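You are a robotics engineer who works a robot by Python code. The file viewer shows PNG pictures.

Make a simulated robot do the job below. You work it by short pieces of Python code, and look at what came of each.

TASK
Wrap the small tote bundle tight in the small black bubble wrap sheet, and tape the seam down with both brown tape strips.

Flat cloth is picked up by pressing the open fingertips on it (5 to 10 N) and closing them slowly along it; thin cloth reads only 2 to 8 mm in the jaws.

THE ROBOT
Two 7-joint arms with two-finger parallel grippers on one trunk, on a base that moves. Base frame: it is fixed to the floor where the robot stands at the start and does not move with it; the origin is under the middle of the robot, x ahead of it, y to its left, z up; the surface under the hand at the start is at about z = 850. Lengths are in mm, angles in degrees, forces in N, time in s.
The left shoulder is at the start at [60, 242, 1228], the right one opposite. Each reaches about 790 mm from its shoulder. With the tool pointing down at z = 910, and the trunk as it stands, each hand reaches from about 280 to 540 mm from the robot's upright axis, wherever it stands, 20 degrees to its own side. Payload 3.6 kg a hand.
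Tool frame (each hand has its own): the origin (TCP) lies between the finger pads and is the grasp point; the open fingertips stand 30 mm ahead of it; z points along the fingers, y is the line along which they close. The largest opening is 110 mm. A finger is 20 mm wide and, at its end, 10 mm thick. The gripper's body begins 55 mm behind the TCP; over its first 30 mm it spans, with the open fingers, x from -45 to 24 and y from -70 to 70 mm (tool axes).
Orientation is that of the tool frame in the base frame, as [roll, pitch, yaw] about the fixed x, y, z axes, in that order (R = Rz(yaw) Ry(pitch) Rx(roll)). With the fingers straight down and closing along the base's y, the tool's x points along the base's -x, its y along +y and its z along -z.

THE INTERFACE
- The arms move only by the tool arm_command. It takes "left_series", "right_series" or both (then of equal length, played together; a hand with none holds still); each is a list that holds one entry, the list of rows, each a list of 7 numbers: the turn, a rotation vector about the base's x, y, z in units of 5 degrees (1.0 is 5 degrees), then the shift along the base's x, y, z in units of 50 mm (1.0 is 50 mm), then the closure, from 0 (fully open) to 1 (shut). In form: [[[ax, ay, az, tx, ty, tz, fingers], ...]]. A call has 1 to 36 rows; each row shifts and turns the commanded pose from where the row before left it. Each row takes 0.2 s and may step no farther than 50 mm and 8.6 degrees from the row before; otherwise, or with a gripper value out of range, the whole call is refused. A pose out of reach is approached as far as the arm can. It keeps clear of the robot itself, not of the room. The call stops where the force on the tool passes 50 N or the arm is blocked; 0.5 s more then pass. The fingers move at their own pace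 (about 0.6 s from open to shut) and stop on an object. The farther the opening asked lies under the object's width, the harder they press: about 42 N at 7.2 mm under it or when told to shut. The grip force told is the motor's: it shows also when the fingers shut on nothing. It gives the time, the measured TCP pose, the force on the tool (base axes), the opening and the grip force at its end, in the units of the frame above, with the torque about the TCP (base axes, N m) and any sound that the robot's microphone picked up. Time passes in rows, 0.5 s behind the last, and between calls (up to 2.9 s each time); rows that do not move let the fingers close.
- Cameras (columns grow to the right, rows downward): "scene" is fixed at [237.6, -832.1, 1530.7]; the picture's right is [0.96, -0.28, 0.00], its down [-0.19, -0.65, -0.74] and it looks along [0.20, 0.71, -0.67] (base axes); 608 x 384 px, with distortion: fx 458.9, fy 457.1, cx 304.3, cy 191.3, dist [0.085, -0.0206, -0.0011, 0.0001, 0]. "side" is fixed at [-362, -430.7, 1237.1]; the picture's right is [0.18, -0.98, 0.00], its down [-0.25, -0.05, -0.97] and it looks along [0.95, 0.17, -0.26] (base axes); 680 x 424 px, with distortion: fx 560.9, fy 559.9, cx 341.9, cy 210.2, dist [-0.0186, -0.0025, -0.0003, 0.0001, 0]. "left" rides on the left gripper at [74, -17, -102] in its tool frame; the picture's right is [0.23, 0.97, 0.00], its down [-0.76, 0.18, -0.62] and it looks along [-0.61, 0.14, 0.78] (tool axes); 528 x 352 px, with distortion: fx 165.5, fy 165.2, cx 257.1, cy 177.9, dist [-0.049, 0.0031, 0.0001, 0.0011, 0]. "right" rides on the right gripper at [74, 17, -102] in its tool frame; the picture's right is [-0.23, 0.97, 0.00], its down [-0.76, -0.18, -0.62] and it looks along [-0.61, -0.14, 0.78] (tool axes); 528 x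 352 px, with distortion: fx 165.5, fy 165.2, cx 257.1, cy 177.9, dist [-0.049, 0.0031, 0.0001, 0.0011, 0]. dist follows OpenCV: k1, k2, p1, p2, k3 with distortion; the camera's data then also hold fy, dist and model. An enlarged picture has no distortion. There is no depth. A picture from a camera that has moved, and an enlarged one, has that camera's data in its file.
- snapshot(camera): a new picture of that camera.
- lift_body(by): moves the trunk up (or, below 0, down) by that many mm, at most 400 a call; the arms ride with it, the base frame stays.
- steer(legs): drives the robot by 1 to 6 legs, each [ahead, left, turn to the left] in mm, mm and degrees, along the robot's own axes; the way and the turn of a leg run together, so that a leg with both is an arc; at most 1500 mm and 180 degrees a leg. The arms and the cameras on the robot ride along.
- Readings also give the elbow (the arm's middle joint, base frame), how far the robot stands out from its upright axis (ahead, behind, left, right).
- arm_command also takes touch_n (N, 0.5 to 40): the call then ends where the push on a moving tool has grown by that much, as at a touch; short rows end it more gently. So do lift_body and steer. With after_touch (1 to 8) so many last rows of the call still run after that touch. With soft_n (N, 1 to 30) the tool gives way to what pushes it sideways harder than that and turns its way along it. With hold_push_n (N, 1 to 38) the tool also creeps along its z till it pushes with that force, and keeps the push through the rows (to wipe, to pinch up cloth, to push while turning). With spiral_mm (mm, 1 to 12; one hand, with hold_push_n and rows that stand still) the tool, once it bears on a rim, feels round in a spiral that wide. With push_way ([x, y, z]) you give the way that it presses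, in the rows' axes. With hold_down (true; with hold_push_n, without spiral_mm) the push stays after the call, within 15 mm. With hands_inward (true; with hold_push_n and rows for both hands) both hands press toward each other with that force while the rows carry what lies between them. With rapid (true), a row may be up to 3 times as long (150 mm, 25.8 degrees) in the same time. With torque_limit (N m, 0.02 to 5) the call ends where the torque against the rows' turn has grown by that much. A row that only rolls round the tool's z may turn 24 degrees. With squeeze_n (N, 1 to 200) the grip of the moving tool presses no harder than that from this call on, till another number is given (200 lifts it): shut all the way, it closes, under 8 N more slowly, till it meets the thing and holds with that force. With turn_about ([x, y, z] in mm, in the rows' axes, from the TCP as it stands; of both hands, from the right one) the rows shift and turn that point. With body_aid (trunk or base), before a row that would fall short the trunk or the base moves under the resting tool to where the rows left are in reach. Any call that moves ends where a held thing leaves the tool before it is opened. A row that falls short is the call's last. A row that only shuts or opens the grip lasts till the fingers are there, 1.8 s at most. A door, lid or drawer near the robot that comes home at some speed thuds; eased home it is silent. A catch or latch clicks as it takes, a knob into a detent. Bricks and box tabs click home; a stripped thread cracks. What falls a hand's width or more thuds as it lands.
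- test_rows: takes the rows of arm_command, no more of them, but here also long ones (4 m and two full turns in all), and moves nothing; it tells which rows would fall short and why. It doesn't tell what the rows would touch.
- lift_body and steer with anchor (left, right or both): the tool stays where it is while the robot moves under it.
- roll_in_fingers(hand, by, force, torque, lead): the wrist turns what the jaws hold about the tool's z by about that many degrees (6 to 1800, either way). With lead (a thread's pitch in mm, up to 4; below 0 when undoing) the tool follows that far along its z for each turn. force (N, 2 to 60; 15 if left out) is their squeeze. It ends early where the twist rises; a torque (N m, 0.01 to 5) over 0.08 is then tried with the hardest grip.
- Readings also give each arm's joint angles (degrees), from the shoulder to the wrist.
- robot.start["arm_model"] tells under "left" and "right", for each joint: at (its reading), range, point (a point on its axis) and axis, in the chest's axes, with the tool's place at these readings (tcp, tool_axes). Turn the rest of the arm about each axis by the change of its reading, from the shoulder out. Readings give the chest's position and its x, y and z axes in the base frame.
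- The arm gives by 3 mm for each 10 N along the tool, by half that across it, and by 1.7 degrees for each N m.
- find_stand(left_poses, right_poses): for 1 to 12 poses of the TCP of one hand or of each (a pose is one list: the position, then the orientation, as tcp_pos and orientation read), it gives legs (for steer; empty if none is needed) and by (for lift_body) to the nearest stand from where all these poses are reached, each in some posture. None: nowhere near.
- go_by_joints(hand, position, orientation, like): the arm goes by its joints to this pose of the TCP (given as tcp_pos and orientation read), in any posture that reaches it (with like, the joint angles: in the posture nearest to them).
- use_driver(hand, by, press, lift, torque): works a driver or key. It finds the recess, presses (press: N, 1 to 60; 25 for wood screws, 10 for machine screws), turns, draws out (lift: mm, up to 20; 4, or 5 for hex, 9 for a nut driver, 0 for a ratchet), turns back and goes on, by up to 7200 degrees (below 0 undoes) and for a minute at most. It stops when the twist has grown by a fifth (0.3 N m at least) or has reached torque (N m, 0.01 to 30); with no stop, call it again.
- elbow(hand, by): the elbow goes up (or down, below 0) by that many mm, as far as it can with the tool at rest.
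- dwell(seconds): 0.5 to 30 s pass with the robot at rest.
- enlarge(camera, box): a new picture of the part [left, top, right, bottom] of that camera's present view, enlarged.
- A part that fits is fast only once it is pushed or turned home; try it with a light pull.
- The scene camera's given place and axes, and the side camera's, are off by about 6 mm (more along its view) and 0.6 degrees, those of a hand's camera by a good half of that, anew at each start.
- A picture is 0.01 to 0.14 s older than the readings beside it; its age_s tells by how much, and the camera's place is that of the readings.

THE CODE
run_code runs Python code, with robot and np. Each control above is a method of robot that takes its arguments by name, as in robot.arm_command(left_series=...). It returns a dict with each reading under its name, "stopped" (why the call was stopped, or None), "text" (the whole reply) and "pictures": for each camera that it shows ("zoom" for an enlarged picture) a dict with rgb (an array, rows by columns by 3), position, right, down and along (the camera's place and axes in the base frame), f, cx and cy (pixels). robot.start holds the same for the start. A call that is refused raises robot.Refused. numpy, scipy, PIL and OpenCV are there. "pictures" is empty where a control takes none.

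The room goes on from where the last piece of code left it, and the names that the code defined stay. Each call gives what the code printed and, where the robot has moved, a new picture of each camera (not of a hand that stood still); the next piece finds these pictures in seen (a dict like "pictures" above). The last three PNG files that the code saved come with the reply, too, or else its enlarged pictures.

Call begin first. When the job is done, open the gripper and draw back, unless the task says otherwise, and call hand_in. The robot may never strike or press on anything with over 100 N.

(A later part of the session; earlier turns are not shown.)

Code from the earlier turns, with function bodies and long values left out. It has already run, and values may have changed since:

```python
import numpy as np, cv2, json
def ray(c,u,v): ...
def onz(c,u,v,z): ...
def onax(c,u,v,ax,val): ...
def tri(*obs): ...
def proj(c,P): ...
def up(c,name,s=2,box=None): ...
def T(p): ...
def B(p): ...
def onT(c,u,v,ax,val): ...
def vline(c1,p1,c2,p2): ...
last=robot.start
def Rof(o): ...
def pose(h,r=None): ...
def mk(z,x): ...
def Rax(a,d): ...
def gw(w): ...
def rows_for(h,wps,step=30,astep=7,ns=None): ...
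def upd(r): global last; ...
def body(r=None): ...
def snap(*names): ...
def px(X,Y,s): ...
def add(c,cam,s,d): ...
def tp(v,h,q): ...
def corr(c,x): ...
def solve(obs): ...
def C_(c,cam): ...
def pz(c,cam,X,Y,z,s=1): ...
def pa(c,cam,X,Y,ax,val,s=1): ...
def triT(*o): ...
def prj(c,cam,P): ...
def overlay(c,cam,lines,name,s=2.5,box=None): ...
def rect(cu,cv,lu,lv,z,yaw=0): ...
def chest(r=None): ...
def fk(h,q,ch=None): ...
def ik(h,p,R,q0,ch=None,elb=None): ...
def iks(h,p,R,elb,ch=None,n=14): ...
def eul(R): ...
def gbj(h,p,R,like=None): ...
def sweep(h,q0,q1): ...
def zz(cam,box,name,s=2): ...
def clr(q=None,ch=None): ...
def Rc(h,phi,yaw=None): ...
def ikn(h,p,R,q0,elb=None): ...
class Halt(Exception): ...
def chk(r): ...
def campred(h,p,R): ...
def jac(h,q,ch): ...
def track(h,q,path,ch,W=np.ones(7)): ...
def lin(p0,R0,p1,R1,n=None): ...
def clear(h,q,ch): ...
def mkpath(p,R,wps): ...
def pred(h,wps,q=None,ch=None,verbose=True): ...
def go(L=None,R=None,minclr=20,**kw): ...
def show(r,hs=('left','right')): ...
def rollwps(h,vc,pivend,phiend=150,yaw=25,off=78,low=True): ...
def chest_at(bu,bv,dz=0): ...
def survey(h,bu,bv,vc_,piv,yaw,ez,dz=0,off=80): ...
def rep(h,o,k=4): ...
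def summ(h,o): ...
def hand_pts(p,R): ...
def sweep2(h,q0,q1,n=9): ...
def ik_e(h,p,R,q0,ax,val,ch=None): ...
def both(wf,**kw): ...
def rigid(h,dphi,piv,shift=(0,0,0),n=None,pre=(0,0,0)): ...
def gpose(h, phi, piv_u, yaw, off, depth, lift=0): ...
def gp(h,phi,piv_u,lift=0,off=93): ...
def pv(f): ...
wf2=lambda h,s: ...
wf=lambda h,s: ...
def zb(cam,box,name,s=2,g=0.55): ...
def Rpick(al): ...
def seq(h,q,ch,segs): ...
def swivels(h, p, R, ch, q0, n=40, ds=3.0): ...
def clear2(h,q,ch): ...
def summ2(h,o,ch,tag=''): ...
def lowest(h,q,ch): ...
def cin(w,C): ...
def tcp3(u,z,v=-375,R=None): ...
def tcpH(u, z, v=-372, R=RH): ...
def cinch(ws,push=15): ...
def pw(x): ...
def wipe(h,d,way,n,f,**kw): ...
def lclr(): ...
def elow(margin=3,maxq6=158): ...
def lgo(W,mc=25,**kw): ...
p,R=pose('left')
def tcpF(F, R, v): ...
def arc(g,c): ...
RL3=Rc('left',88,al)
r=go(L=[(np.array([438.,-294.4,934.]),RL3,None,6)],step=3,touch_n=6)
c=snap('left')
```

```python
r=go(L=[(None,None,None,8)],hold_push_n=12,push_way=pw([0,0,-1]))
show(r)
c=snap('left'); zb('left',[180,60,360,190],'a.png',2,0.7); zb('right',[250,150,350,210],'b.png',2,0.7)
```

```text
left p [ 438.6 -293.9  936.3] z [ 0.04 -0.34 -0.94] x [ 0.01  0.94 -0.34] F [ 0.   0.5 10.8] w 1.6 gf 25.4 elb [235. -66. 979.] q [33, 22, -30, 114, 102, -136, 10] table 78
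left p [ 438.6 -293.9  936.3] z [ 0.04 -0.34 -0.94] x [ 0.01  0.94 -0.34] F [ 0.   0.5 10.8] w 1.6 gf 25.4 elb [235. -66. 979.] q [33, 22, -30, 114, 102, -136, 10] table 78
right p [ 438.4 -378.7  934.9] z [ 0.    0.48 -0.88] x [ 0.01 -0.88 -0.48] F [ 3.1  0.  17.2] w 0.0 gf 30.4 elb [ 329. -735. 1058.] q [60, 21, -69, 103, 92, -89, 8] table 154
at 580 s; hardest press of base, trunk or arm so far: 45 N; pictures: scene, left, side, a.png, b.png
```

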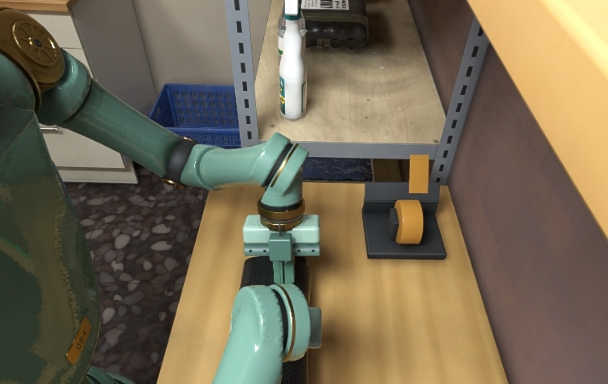

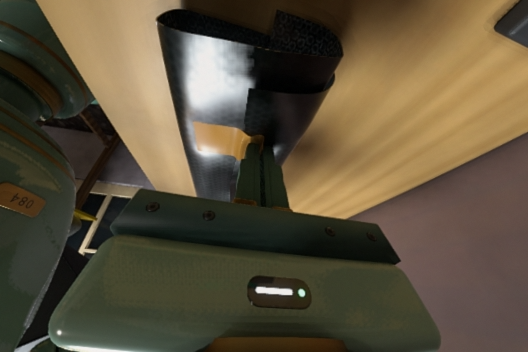

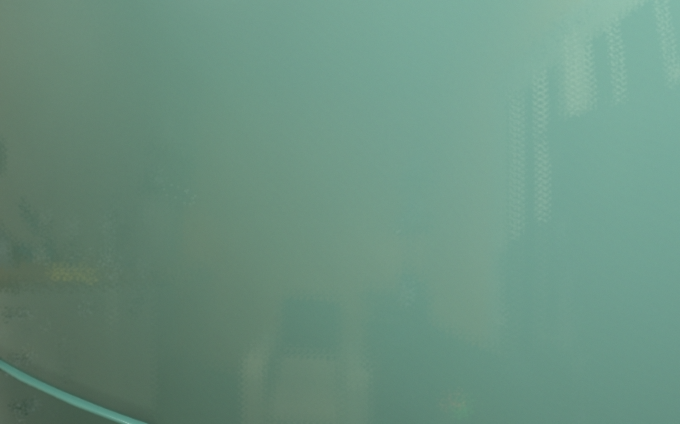

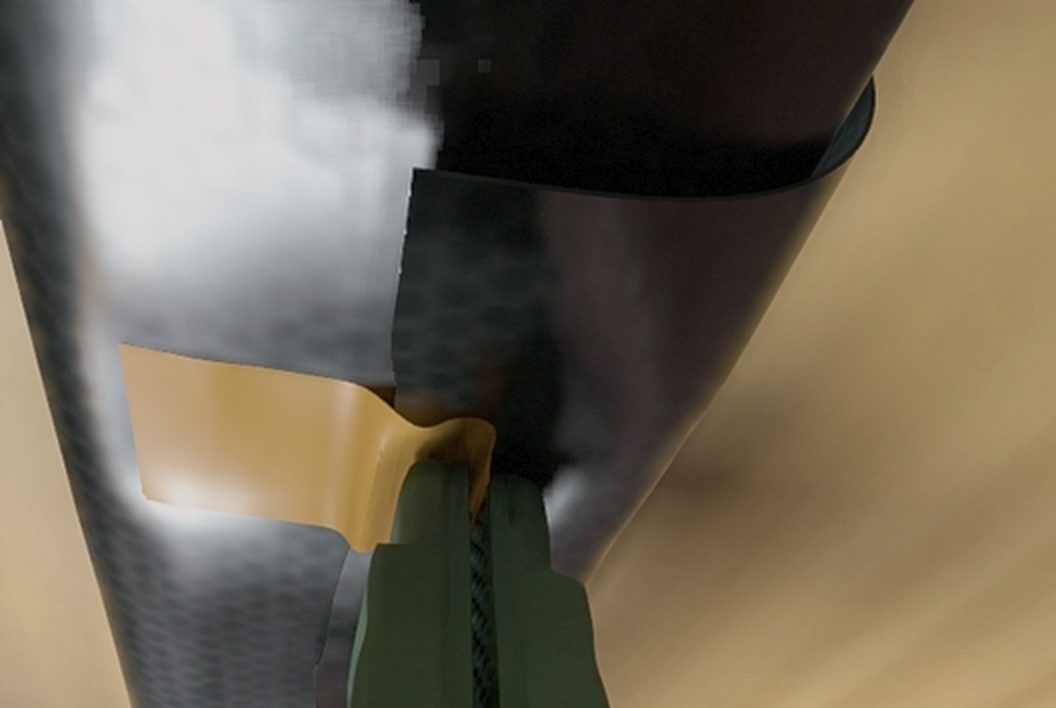

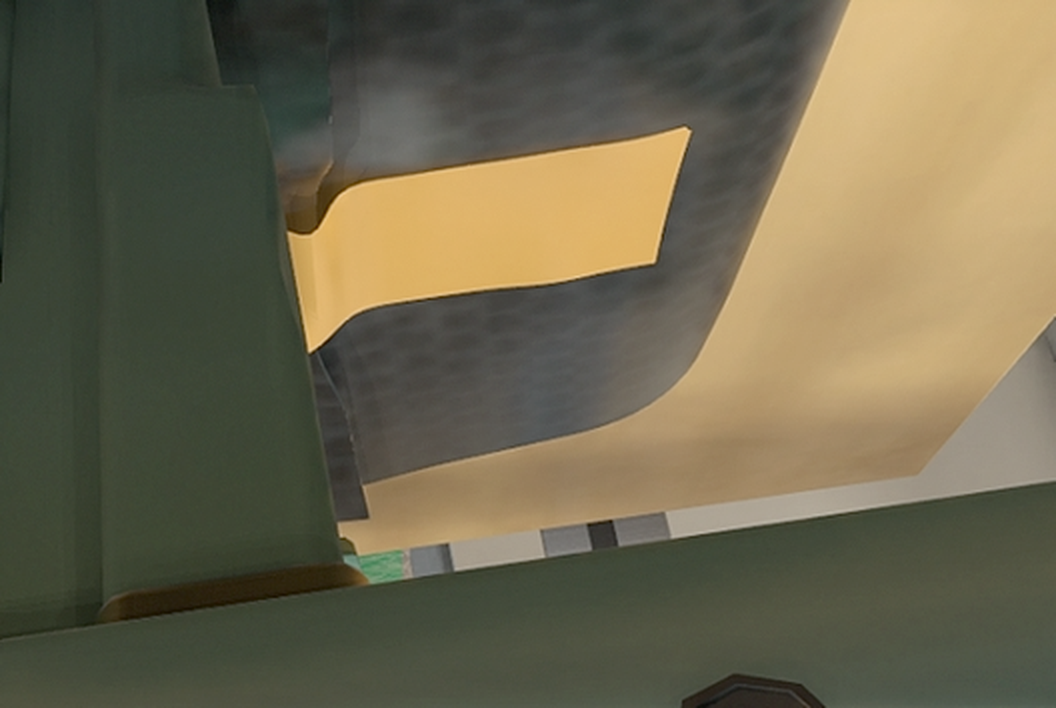

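```python
p0,R0=pose('left')
r=go(L=[(p0+[12,0,0],None,gw(26),6),(None,None,None,2)],step=4,hold_push_n=8,push_way=pw([0,0,-1]))
show(r,('right',))
c=snap('left'); zb('left',[180,60,360,190],'a.png',2,0.7); zb('right',[250,150,350,210],'b.png',2,0.7)
```

```text
left p [ 449.9 -293.7  936.8] z [ 0.03 -0.35 -0.94] x [ 0.01  0.94 -0.35] F [-1.   0.5  7.8] w 26.0 gf 0.8 elb [243. -70. 981.] q [35, 21, -30, 111, 102, -136, 8] table 81
right p [ 438.5 -378.6  934.9] z [ 0.    0.47 -0.88] x [ 0.01 -0.88 -0.47] F [ 3.6 -0.4 15.4] w 0.0 gf 30.6 elb [ 329. -735. 1058.] q [60, 21, -70, 103, 92, -89, 8] table 154
at 581 s; hardest press of base, trunk or arm so far: 45 N; pictures: scene, left, side, a.png, b.png
```

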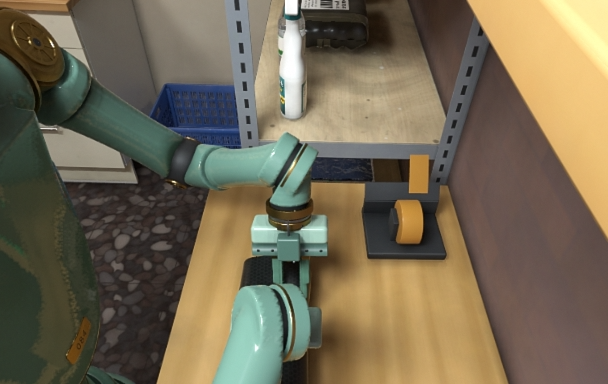

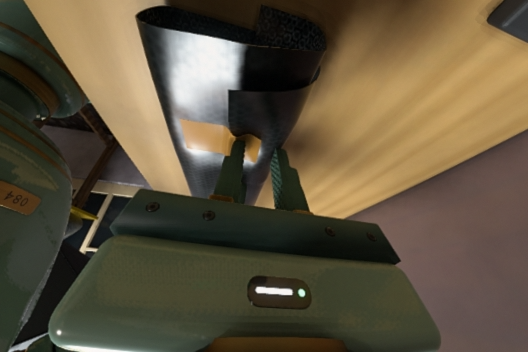

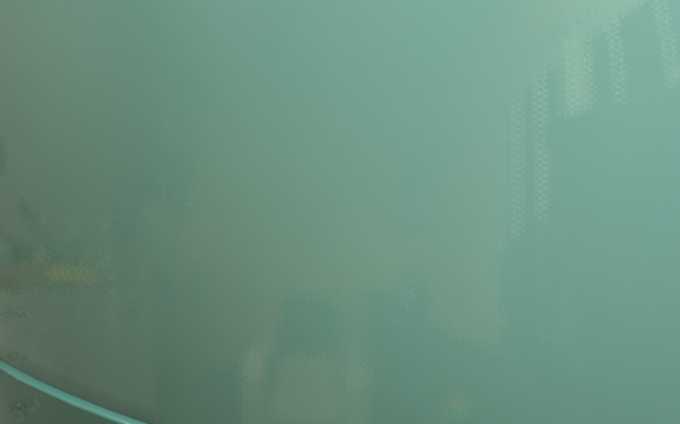

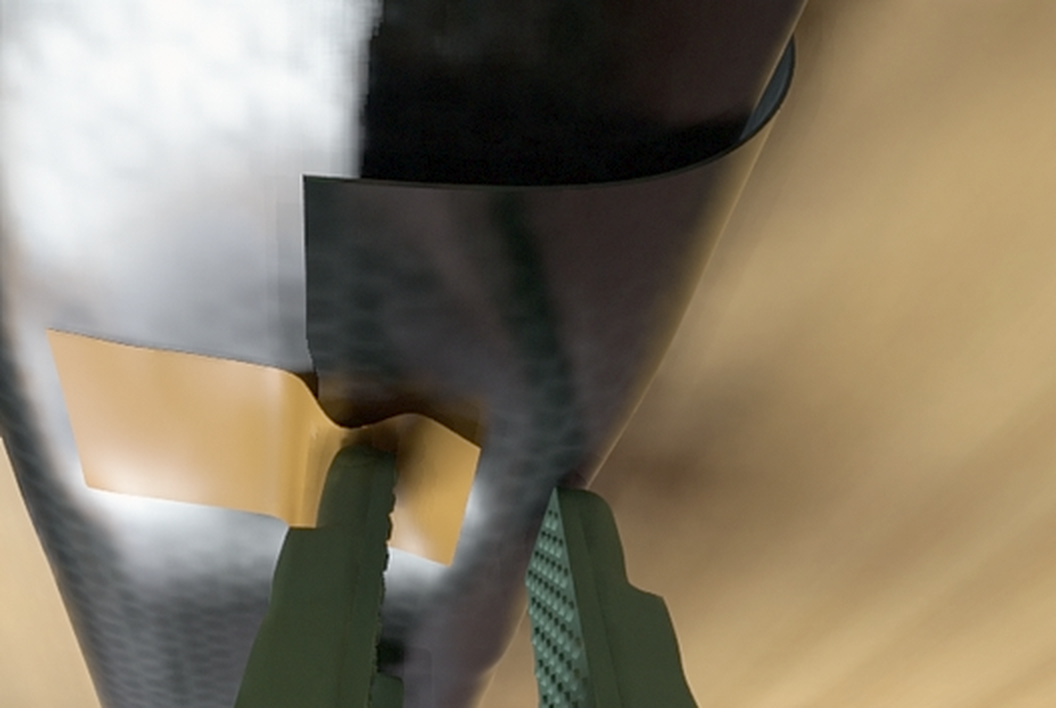

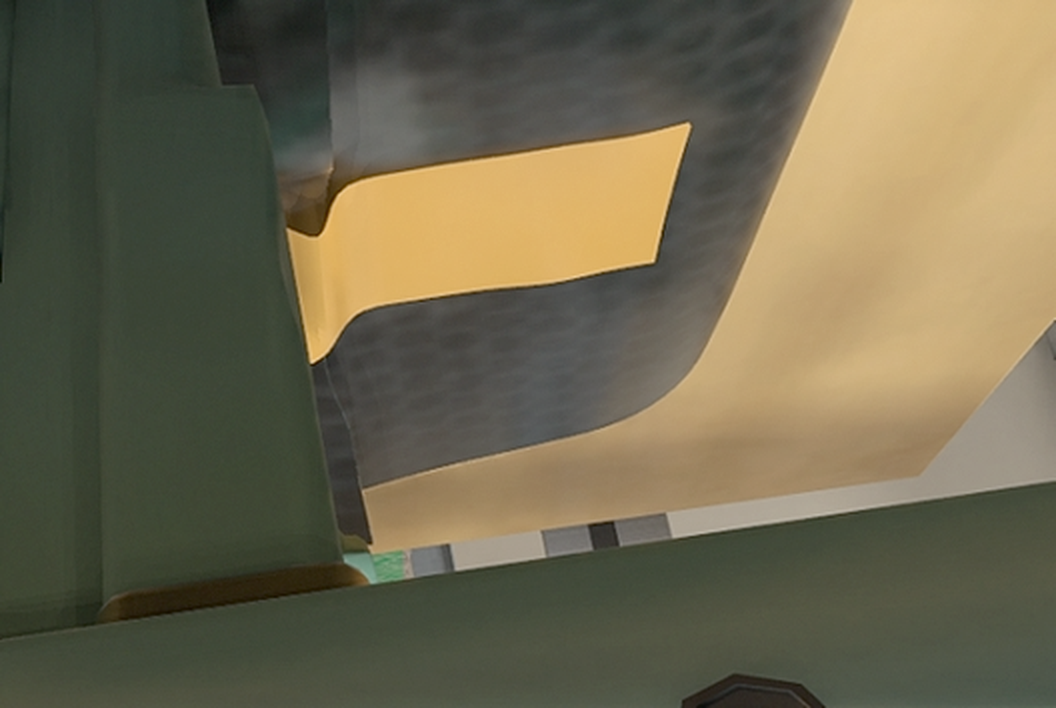

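```python
p0,R0=pose('left')
r=go(L=[(p0+[0,0,14],None,None,5),(np.array([415,-294,953.]),None,None,4)],step=10)
show(r,('right',))
c=snap('left'); zb('left',[180,60,360,190],'a.png',2,0.7); zb('right',[250,150,350,210],'b.png',2,0.7)
```

```text
left p [ 414.9 -294.1  950.7] z [ 0.04 -0.35 -0.94] x [ 0.01  0.94 -0.35] F [-0.2 -0.3  0. ] w 26.1 gf 0.1 elb [234. -48. 984.] q [34, 25, -33, 120, 106, -136, 16] shelf 74
right p [ 438.5 -378.7  935. ] z [ 0.    0.48 -0.88] x [ 0.01 -0.88 -0.48] F [ 2.1 -0.1 16.4] w 0.0 gf 30.6 elb [ 327. -736. 1058.] q [60, 21, -70, 103, 92, -89, 8] table 154
at 584 s; hardest press of base, trunk or arm so far: 45 N; pictures: scene, left, side, a.png, b.png
```

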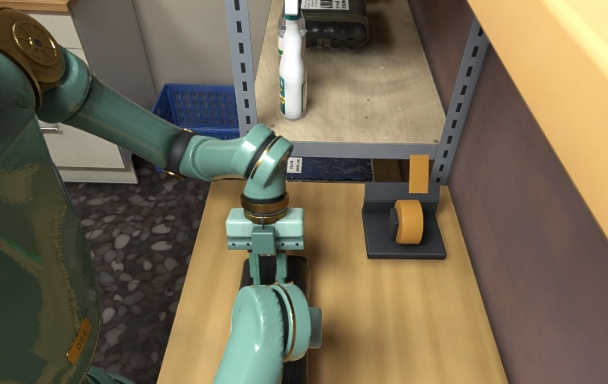

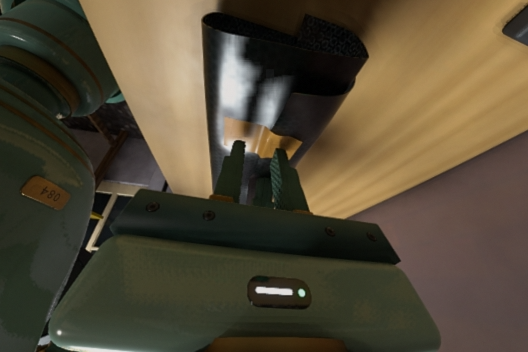

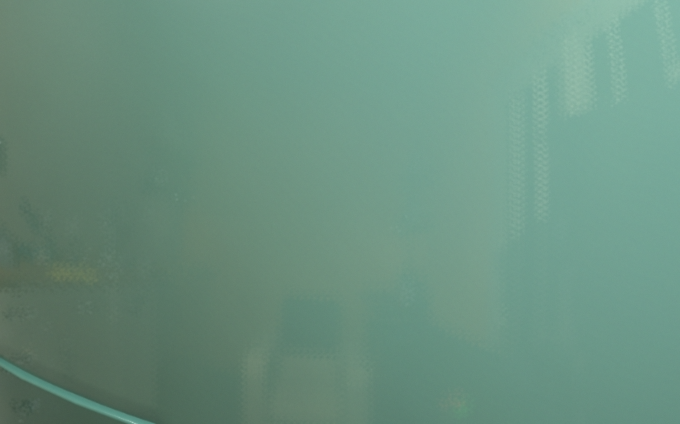

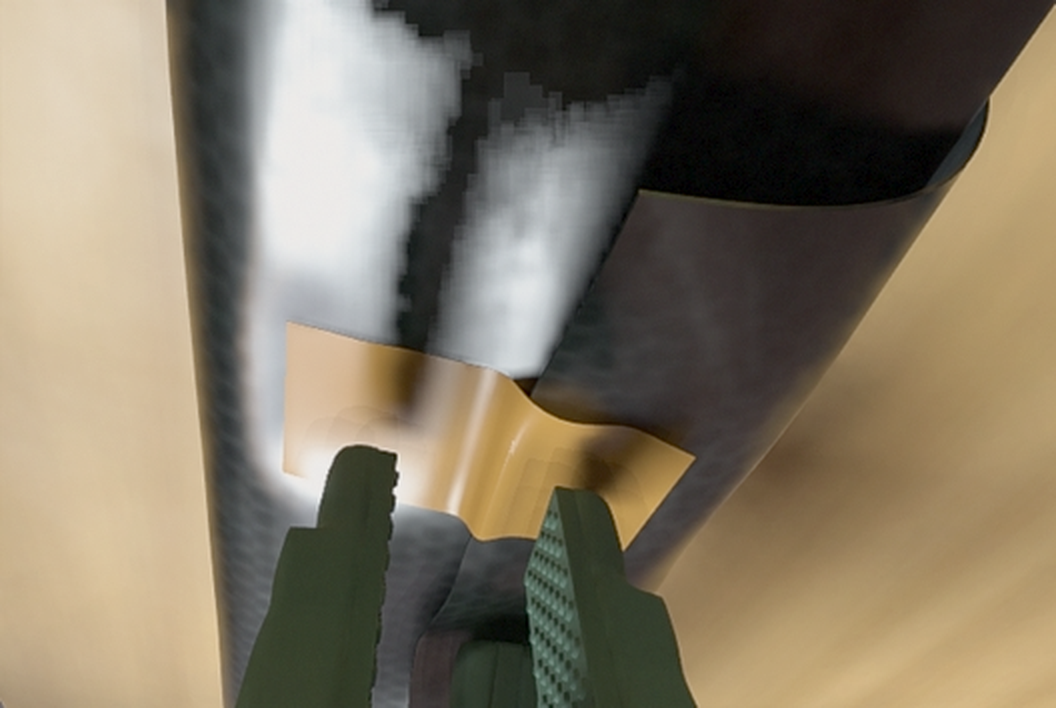

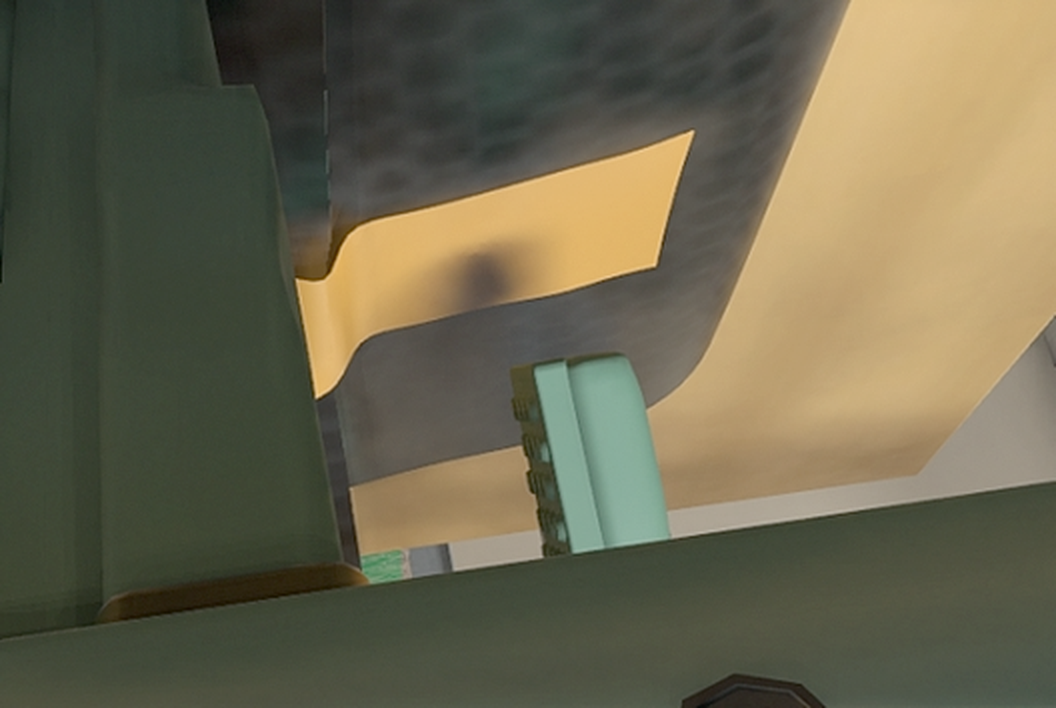

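```python
for lean in (20,12,6):
  for phi in (88,):
    Rk=Rc('left',phi,lean)
    W=[(np.array([392,-300,948.]),Rk,1.0),(np.array([392,-300,934.]),Rk,1.0),(np.array([445,-300,934.]),Rk,1.0)]
    o,m,_=pred('left',W,verbose=False)
    print(lean,phi,round(m)); summ2('left',o,chest())
```

```text
20 88 77
     marg [ 95.  43. 112.  19.  59.  28. 152.] err 0.0 {'upright': 78, 'upboard': 217, 'table': 77} end [  34.   20.  -31.  112.  101. -135.   10.] [241. -71. 978.]
12 88 54
     marg [102.  45. 103.  20.  55.  23. 142.] err 0.0 {'upright': 54, 'upboard': 200, 'table': 91} end [  40.   22.  -39.  111.  103. -141.   19.] [262. -68. 994.]
6 88 40
     marg [105.  45.  95.  21.  52.  20. 134.] err 0.0 {'upright': 40, 'upboard': 183, 'table': 100} end [  44.   22.  -46.  110.  106. -144.   26.] [ 279.  -67. 1009.]
at 584 s; hardest press of base, trunk or arm so far: 45 N; pictures: none, as the robot has not moved
```

```python
RL4=Rc('left',90,18)
def pat(h,u,v,R,g,f=15,zh=947,zc=940,n=7,**kw):
    K='L' if h=='left' else 'R'
    W=[(np.array([u,v,zh]),R,g,2),(np.array([u,v,zc]),R,g,2)]
    if h=='left':
        o,m,_=pred('left',W,verbose=False); cc=min(min(clear2('left',x[0],chest()).values()) for x in o)
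        if cc<30: raise Halt('clear2 %.0f'%cc)
    go(**{K:W},step=15,quiet=True)
    r=go(**{K:[(None,None,None,n)]},hold_push_n=f,push_way=pw([0,0,-1]),quiet=True,**kw)
    p=pose(h)[0]; print('pat',h,p,'F',T(r[h+'_force']).round(1),'w',r[h+'_grip_width'],'elb',T(r[h+'_elbow']).round(0))
    return r
def liftup(h,z=947,n=3):
    p=pose(h)[0]; return go(**{'L' if h=='left' else 'R':[(np.array([p[0],p[1],z]),None,None,n)]},step=10,quiet=True)
pat('left',418,-300,RL4,gw(34),f=20)
c=snap('left'); zb('left',[180,60,360,190],'a.png',2,0.7); zb('right',[250,150,350,210],'b.png',2,0.7)
```

```text
pat left [ 418.  -300.6  936.2] F [-3.1  1.1 20. ] w 33.8 elb [238. -56. 982.]
at 586 s; hardest press of base, trunk or arm so far: 45 N; pictures: scene, left, side, a.png, b.png
```

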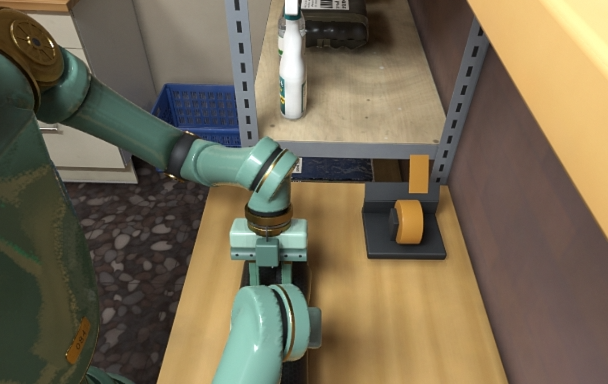

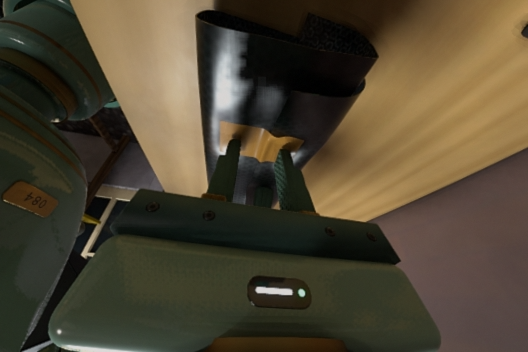

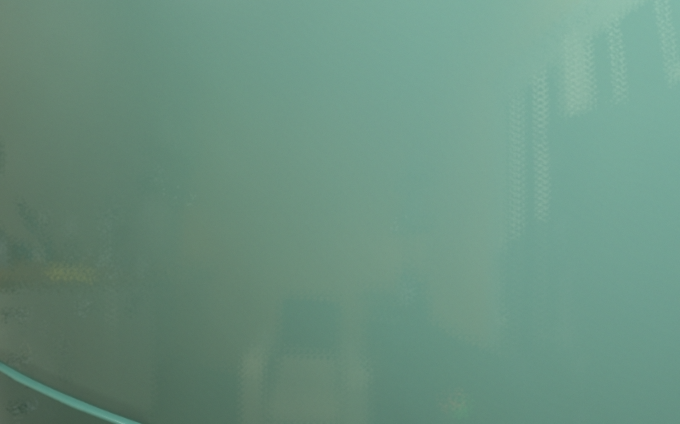

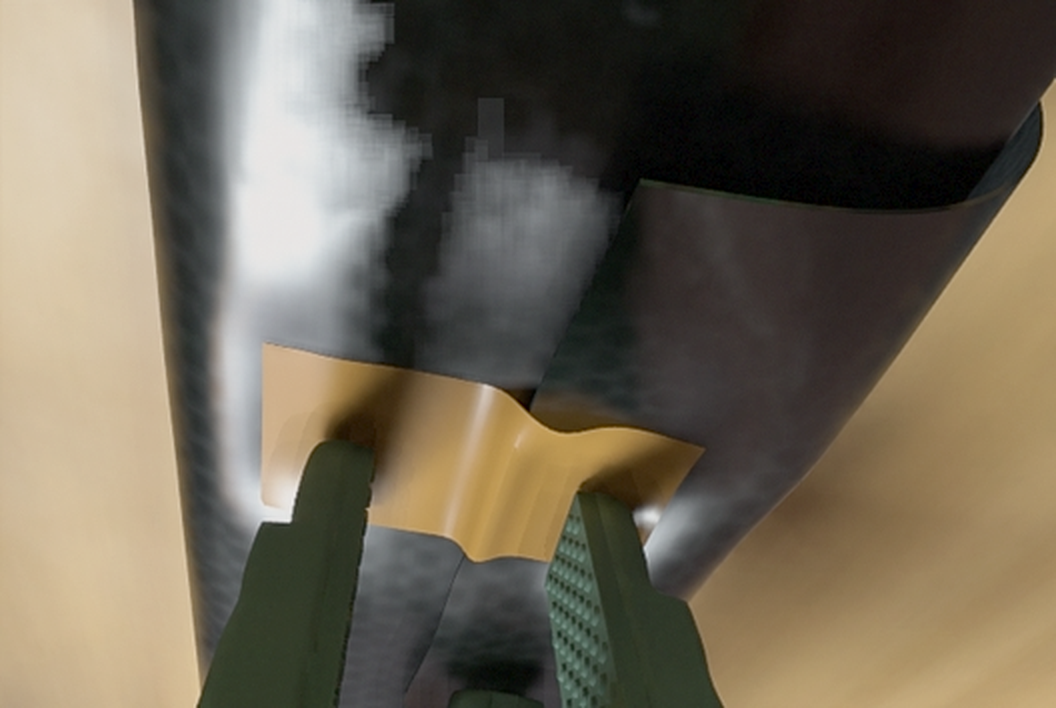

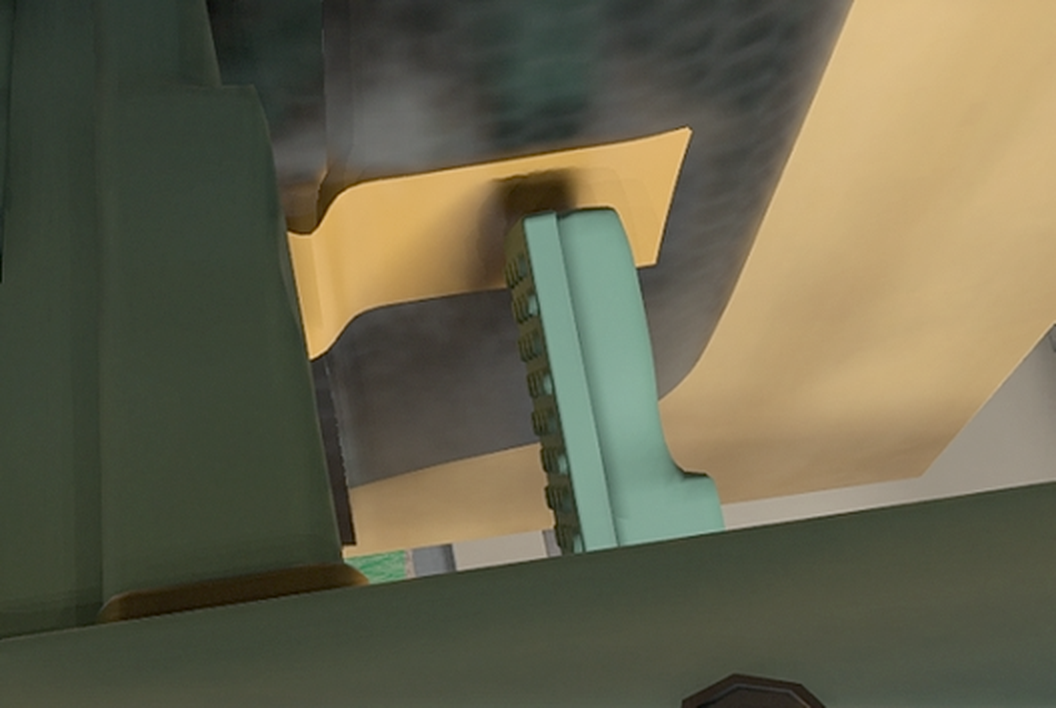

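```python
liftup('left',950)
go(L=[(None,None,1.0,1)],quiet=True)
for (u,v) in [(390,-309),(390,-292),(406,-292),(406,-309),(443,-309),(443,-292)]:
    pat('left',u,v,RL4,1.0,f=14,zh=948,zc=940,n=6); liftup('left',948)
show(last)
c=snap('left'); zb('left',[180,60,360,190],'a.png',2,0.7); zb('right',[250,150,350,210],'b.png',2,0.7)
```

```text
pat left [ 389.7 -308.3  933.9] F [-2.6  2.3 15.1] w 0.1 elb [227. -48. 983.]
pat left [ 390.1 -292.3  932.7] F [-1.3  0.4 13.5] w 0.1 elb [225. -33. 989.]
pat left [ 403.9 -290.3  933.4] F [-0.8  1.8 14.3] w 0.1 elb [233. -33. 990.]
pat left [ 404.6 -308.4  935.4] F [-1.4  1.9 13.3] w 0.1 elb [243. -43. 993.]
pat left [ 444.5 -308.6  936.3] F [ 0.   0.2 13. ] w 0.1 elb [ 264.  -56. 1000.]
pat left [ 444.2 -292.4  935.9] F [-0.5  1.4 14. ] w 0.1 elb [ 257.  -41. 1004.]
left p [ 443.9 -292.6  944.3] z [-0.   -0.31 -0.95] x [ 0.    0.95 -0.31] F [-0.4  0.4  0.8] w 0.1 gf 17.3 elb [ 264.  -40. 1009.] q [42, 27, -40, 112, 105, -129, 12] shelf 48
right p [ 438.1 -378.7  935. ] z [ 0.    0.47 -0.88] x [ 0.01 -0.88 -0.47] F [ 2.7 -1.1 16.6] w 0.0 gf 30.4 elb [ 329. -735. 1059.] q [60, 21, -70, 103, 92, -89, 8] table 154
at 611 s; hardest press of base, trunk or arm so far: 45 N; pictures: scene, left, side, a.png, b.png
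```

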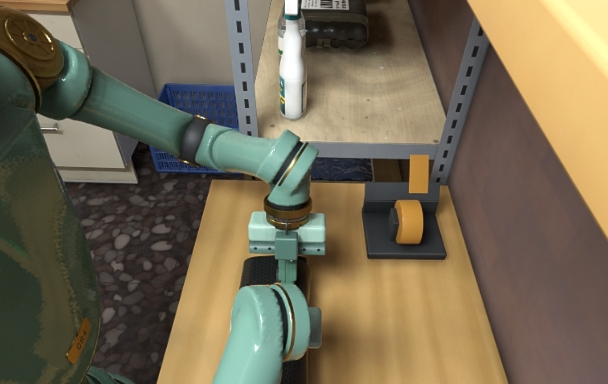

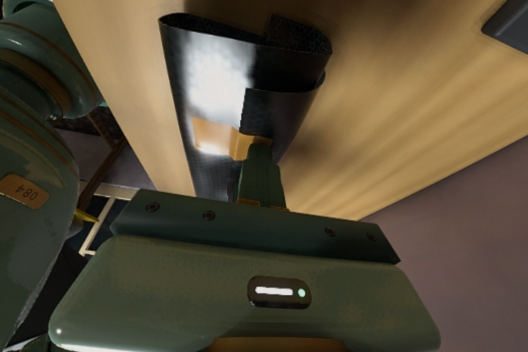

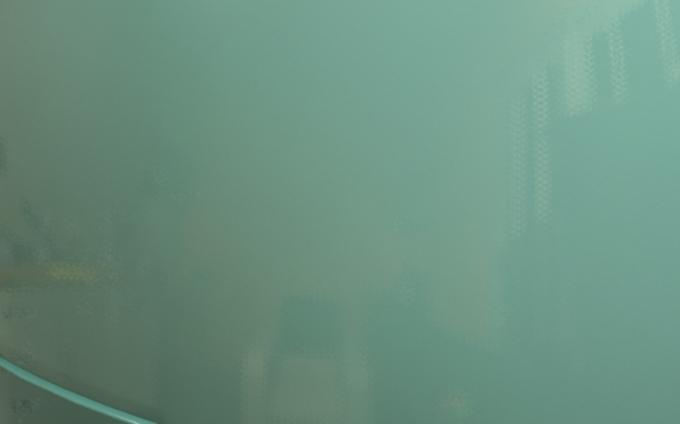

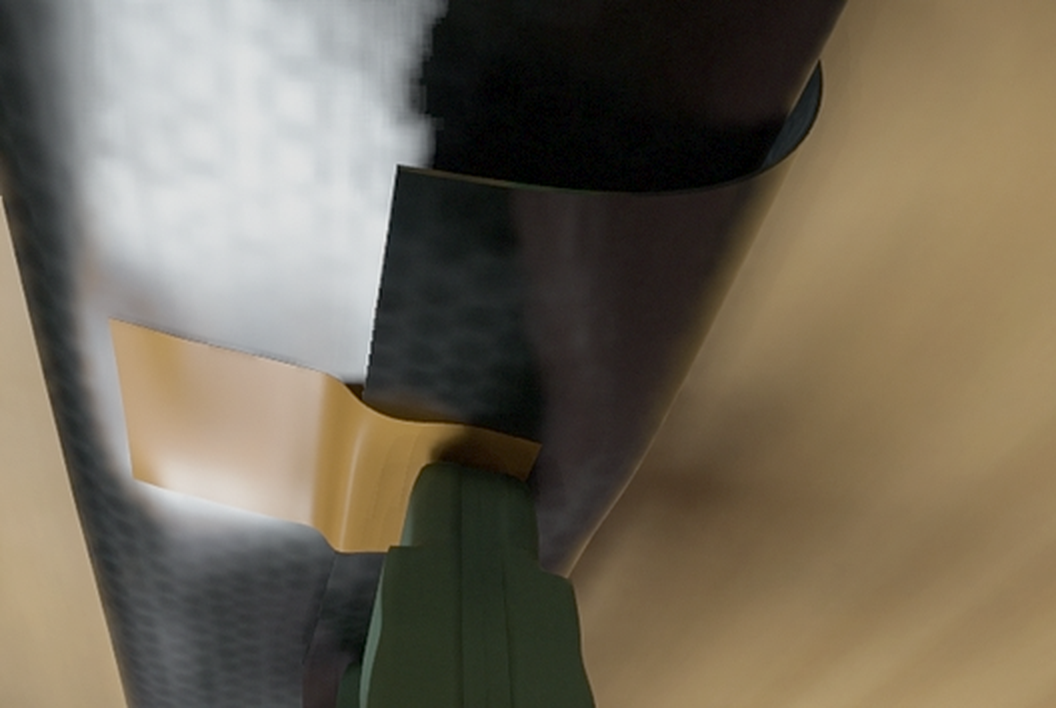

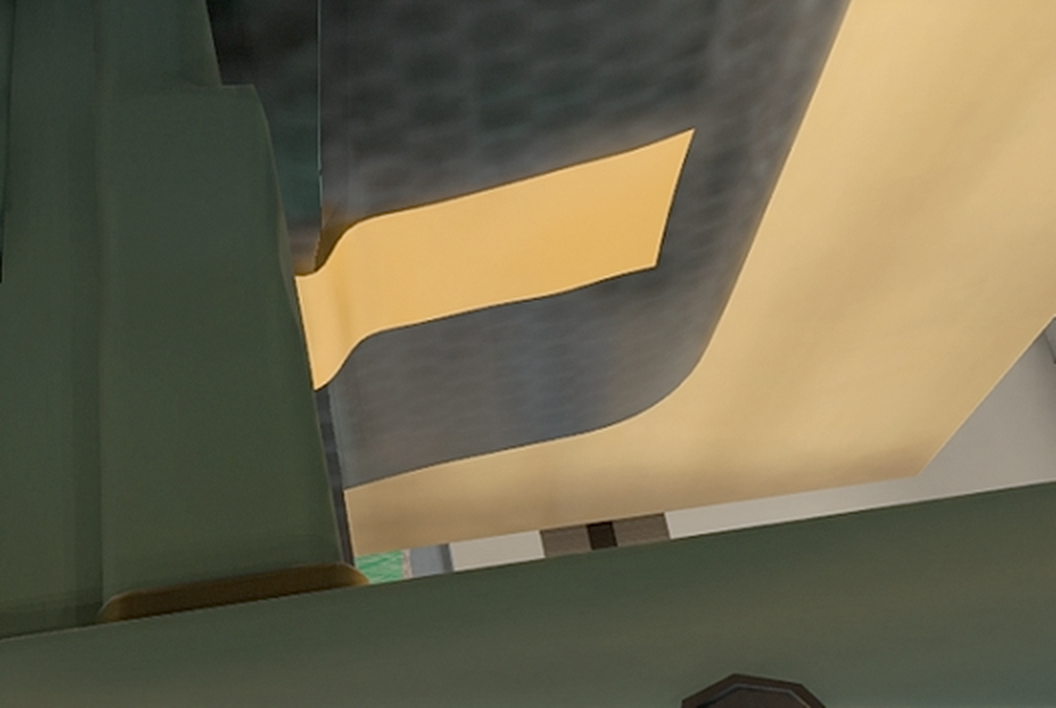

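```python
liftup('left',952); elow()
for (u,v) in [(430,-293),(430,-309)]:
    pat('left',u,v,RL4,1.0,f=14,zh=951,zc=942,n=7); liftup('left',955)
elow()
show(last)
c=snap('left'); zb('left',[180,60,360,190],'a.png',2,0.7); zb('right',[250,150,350,210],'b.png',2,0.7)
```

```text
left p [ 443.6 -292.4  951. ] z [-0.   -0.31 -0.95] x [-0.    0.95 -0.31] F [0.1 0.  0.5] w 0.1 gf 17.3 elb [249. -87. 978.] q [35, 17, -27, 112, 113, -152, 22] table 78
  by -39.6 {'upright': 95, 'lowboard': 97}
pat left [ 428.7 -293.6  935.8] F [ 0.1  0.9 14.1] w 0.1 elb [235. -76. 974.]
pat left [ 431.3 -308.9  936.3] F [-0.6  1.  13.6] w 0.1 elb [245. -71. 979.]
left p [ 429.9 -310.9  950.7] z [ 0.   -0.31 -0.95] x [ 0.    0.95 -0.31] F [-0.3  0.6 -0.4] w 0.1 gf 17.1 elb [245. -92. 975.] q [34, 17, -30, 115, 110, -150, 23] table 76
  by -20.0 {'upright': 99}
left p [ 429.9 -310.9  950.7] z [ 0.   -0.31 -0.95] x [ 0.    0.95 -0.31] F [-0.3  0.6 -0.4] w 0.1 gf 17.1 elb [245. -92. 975.] q [34, 17, -30, 115, 110, -150, 23] table 76
right p [ 438.2 -378.7  935. ] z [ 0.    0.47 -0.88] x [ 0.01 -0.88 -0.47] F [ 2.5  0.2 16.9] w 0.0 gf 31.3 elb [ 331. -734. 1059.] q [60, 21, -70, 103, 92, -89, 8] table 155
at 621 s; hardest press of base, trunk or arm so far: 45 N; pictures: scene, left, side, a.png, b.png
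```

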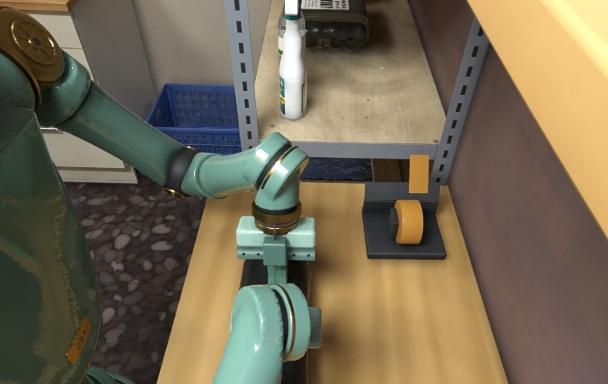

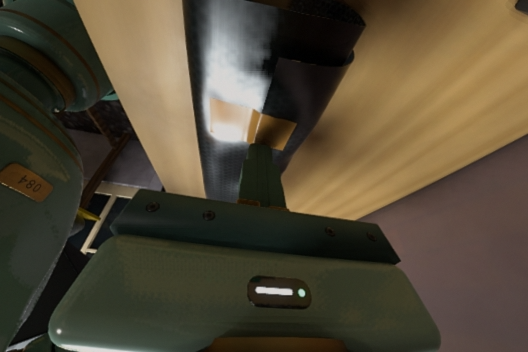

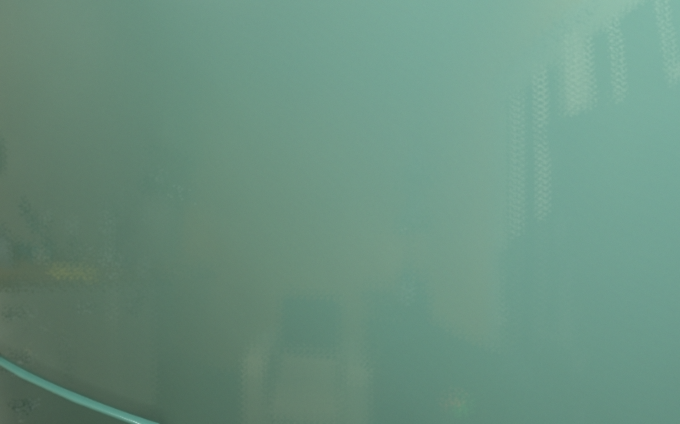

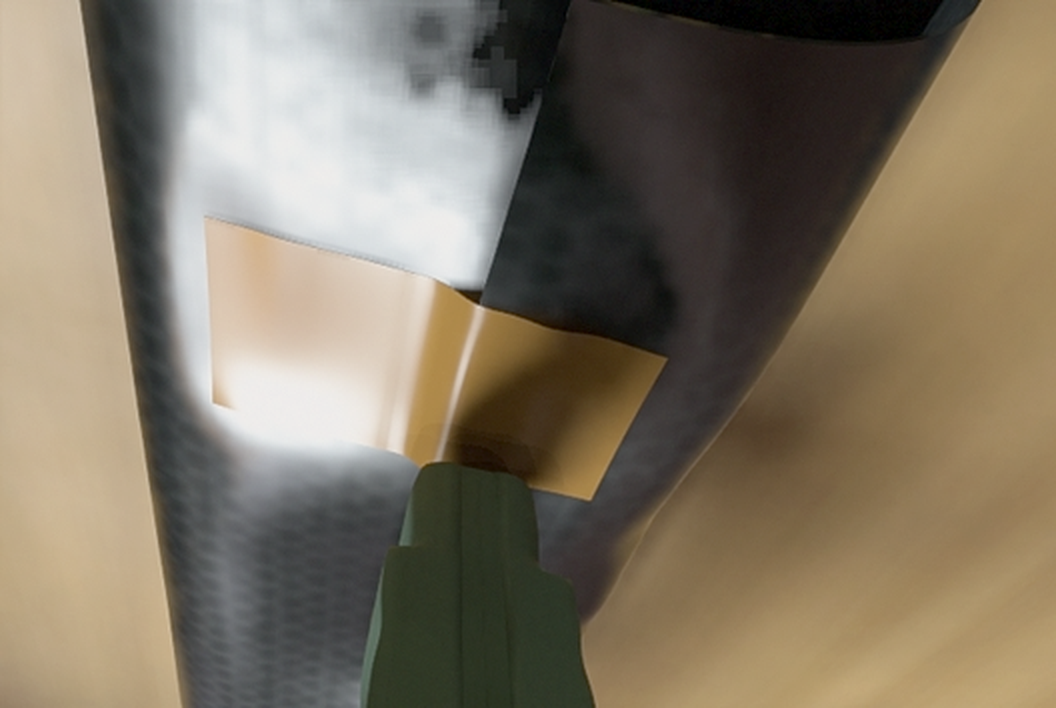

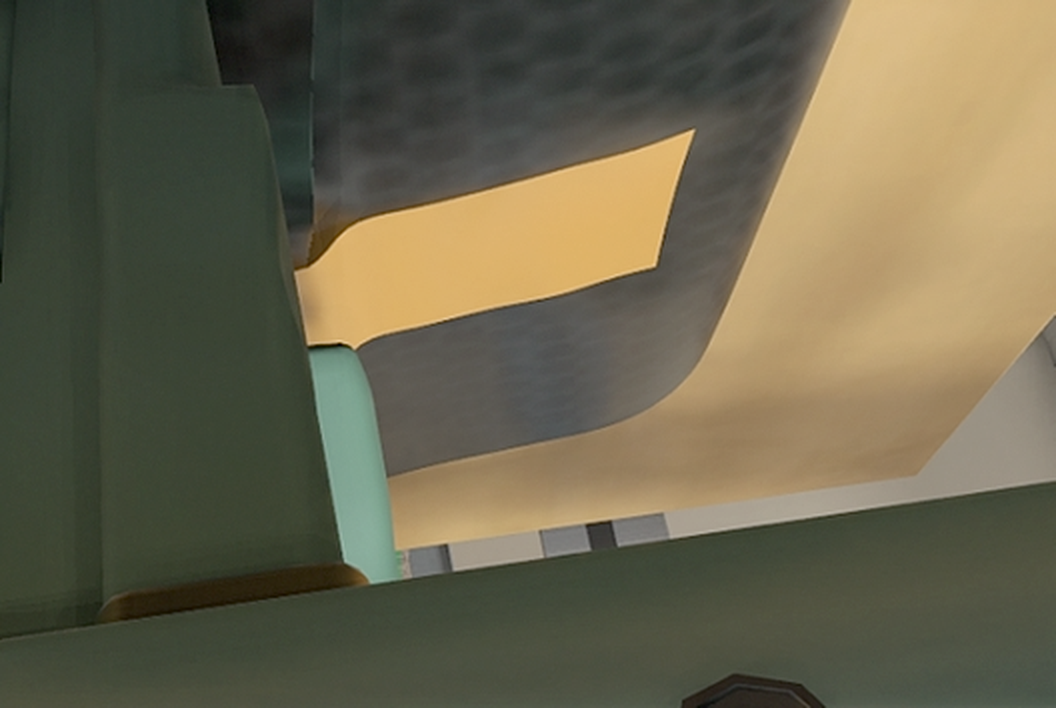

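```python
z=zb('left',[180,60,360,190],'a.png',2,0.7); cz={'z':z}
for nm,X,Y,zz_ in [('near L',205,217,905),('near R',213,403,905),('far L',667,358,910),('far R',591,500,910),('seam',482,305,910)]:
    print(nm,pz(cz,'z',X,Y,zz_,2))
pat('left',440,-312,RL4,1.0,f=14,zh=950,zc=942,n=7,hold_down=True)
p=pose('right')[0]
go(R=[(p+[0,0,14],None,None,6)],step=4)
show(last)
c=snap('left','right'); up(c['right'],'b.png',2); zb('left',[180,100,360,230],'a.png',2,0.6)
```

```text
Traceback (most recent call last):
  File "code166", line 3, in <module>
    print(nm,pz(cz,'z',X,Y,zz_,2))
             ~~^^^^^^^^^^^^^^^^^^
  File "code13", line 3, in pz
    def pz(c,cam,X,Y,z,s=1): return T(onz(C_(c,cam),*px(X,Y,s),z))
                                          ~~^^^^^^^
  File "code13", line 2, in C_
    def C_(c,cam): return corr(c,CAL[cam])
                                 ~~~^^^^^
KeyError: 'z'
at 621 s; hardest press of base, trunk or arm so far: 45 N; pictures: a.png
```

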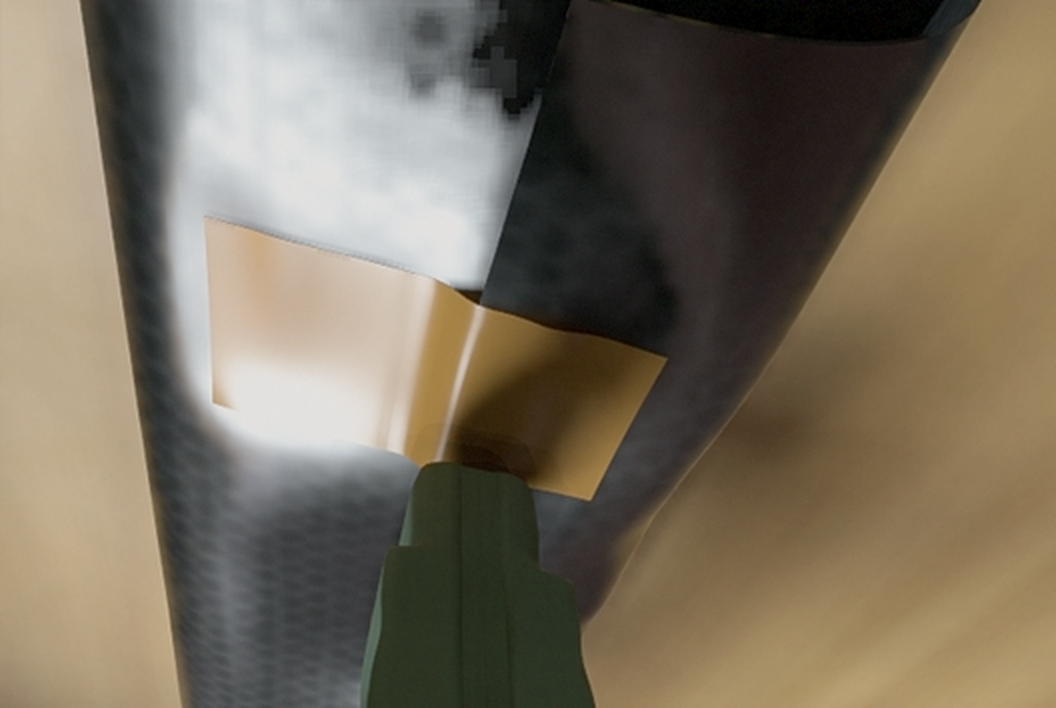

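```python
for nm,X,Y,zz_ in [('near L',205,217,905),('near R',213,403,905),('far L',667,358,910),('far R',591,500,910),('seam',482,305,910)]:
    print(nm,pz(z,'left',X,Y,zz_,2))
pat('left',440,-312,RL4,1.0,f=14,zh=950,zc=942,n=7,hold_down=True)
p=pose('right')[0]
go(R=[(p+[0,0,14],None,None,6)],step=4)
show(last)
c=snap('left','right'); up(c['right'],'b.png',2); zb('left',[180,100,360,230],'a.png',2,0.6)
```

```text
near L [ 381.6 -281.2  905. ]
near R [ 381.9 -317.4  905. ]
far L [ 454.3 -283.7  910. ]
far R [ 453.8 -317.8  910. ]
seam [ 423.8 -281.7  910. ]
pat left [ 440.  -310.   935.7] F [-0.8  1.3 13.8] w 0.1 elb [247. -87. 979.]
right p [ 436.  -379.3  942.6] z [-0.    0.47 -0.88] x [ 0.   -0.88 -0.47] F [ 0.1 -0.1  0.5] w 0.0 gf 30.5 elb [ 333. -734. 1069.] q [61, 21, -70, 103, 93, -90, 10] table 162
left p [ 439.9 -311.   937.2] z [ 0.   -0.31 -0.95] x [ 0.    0.95 -0.31] F [ 0.2  0.5 13.6] w 0.1 gf 17.4 elb [247. -87. 979.] q [35, 18, -32, 111, 105, -142, 16] table 79
right p [ 436.  -379.3  942.6] z [-0.    0.47 -0.88] x [ 0.   -0.88 -0.47] F [ 0.1 -0.1  0.5] w 0.0 gf 30.5 elb [ 333. -734. 1069.] q [61, 21, -70, 103, 93, -90, 10] table 162
at 625 s; hardest press of base, trunk or arm so far: 45 N; pictures: scene, right, left, side, b.png, a.png
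```

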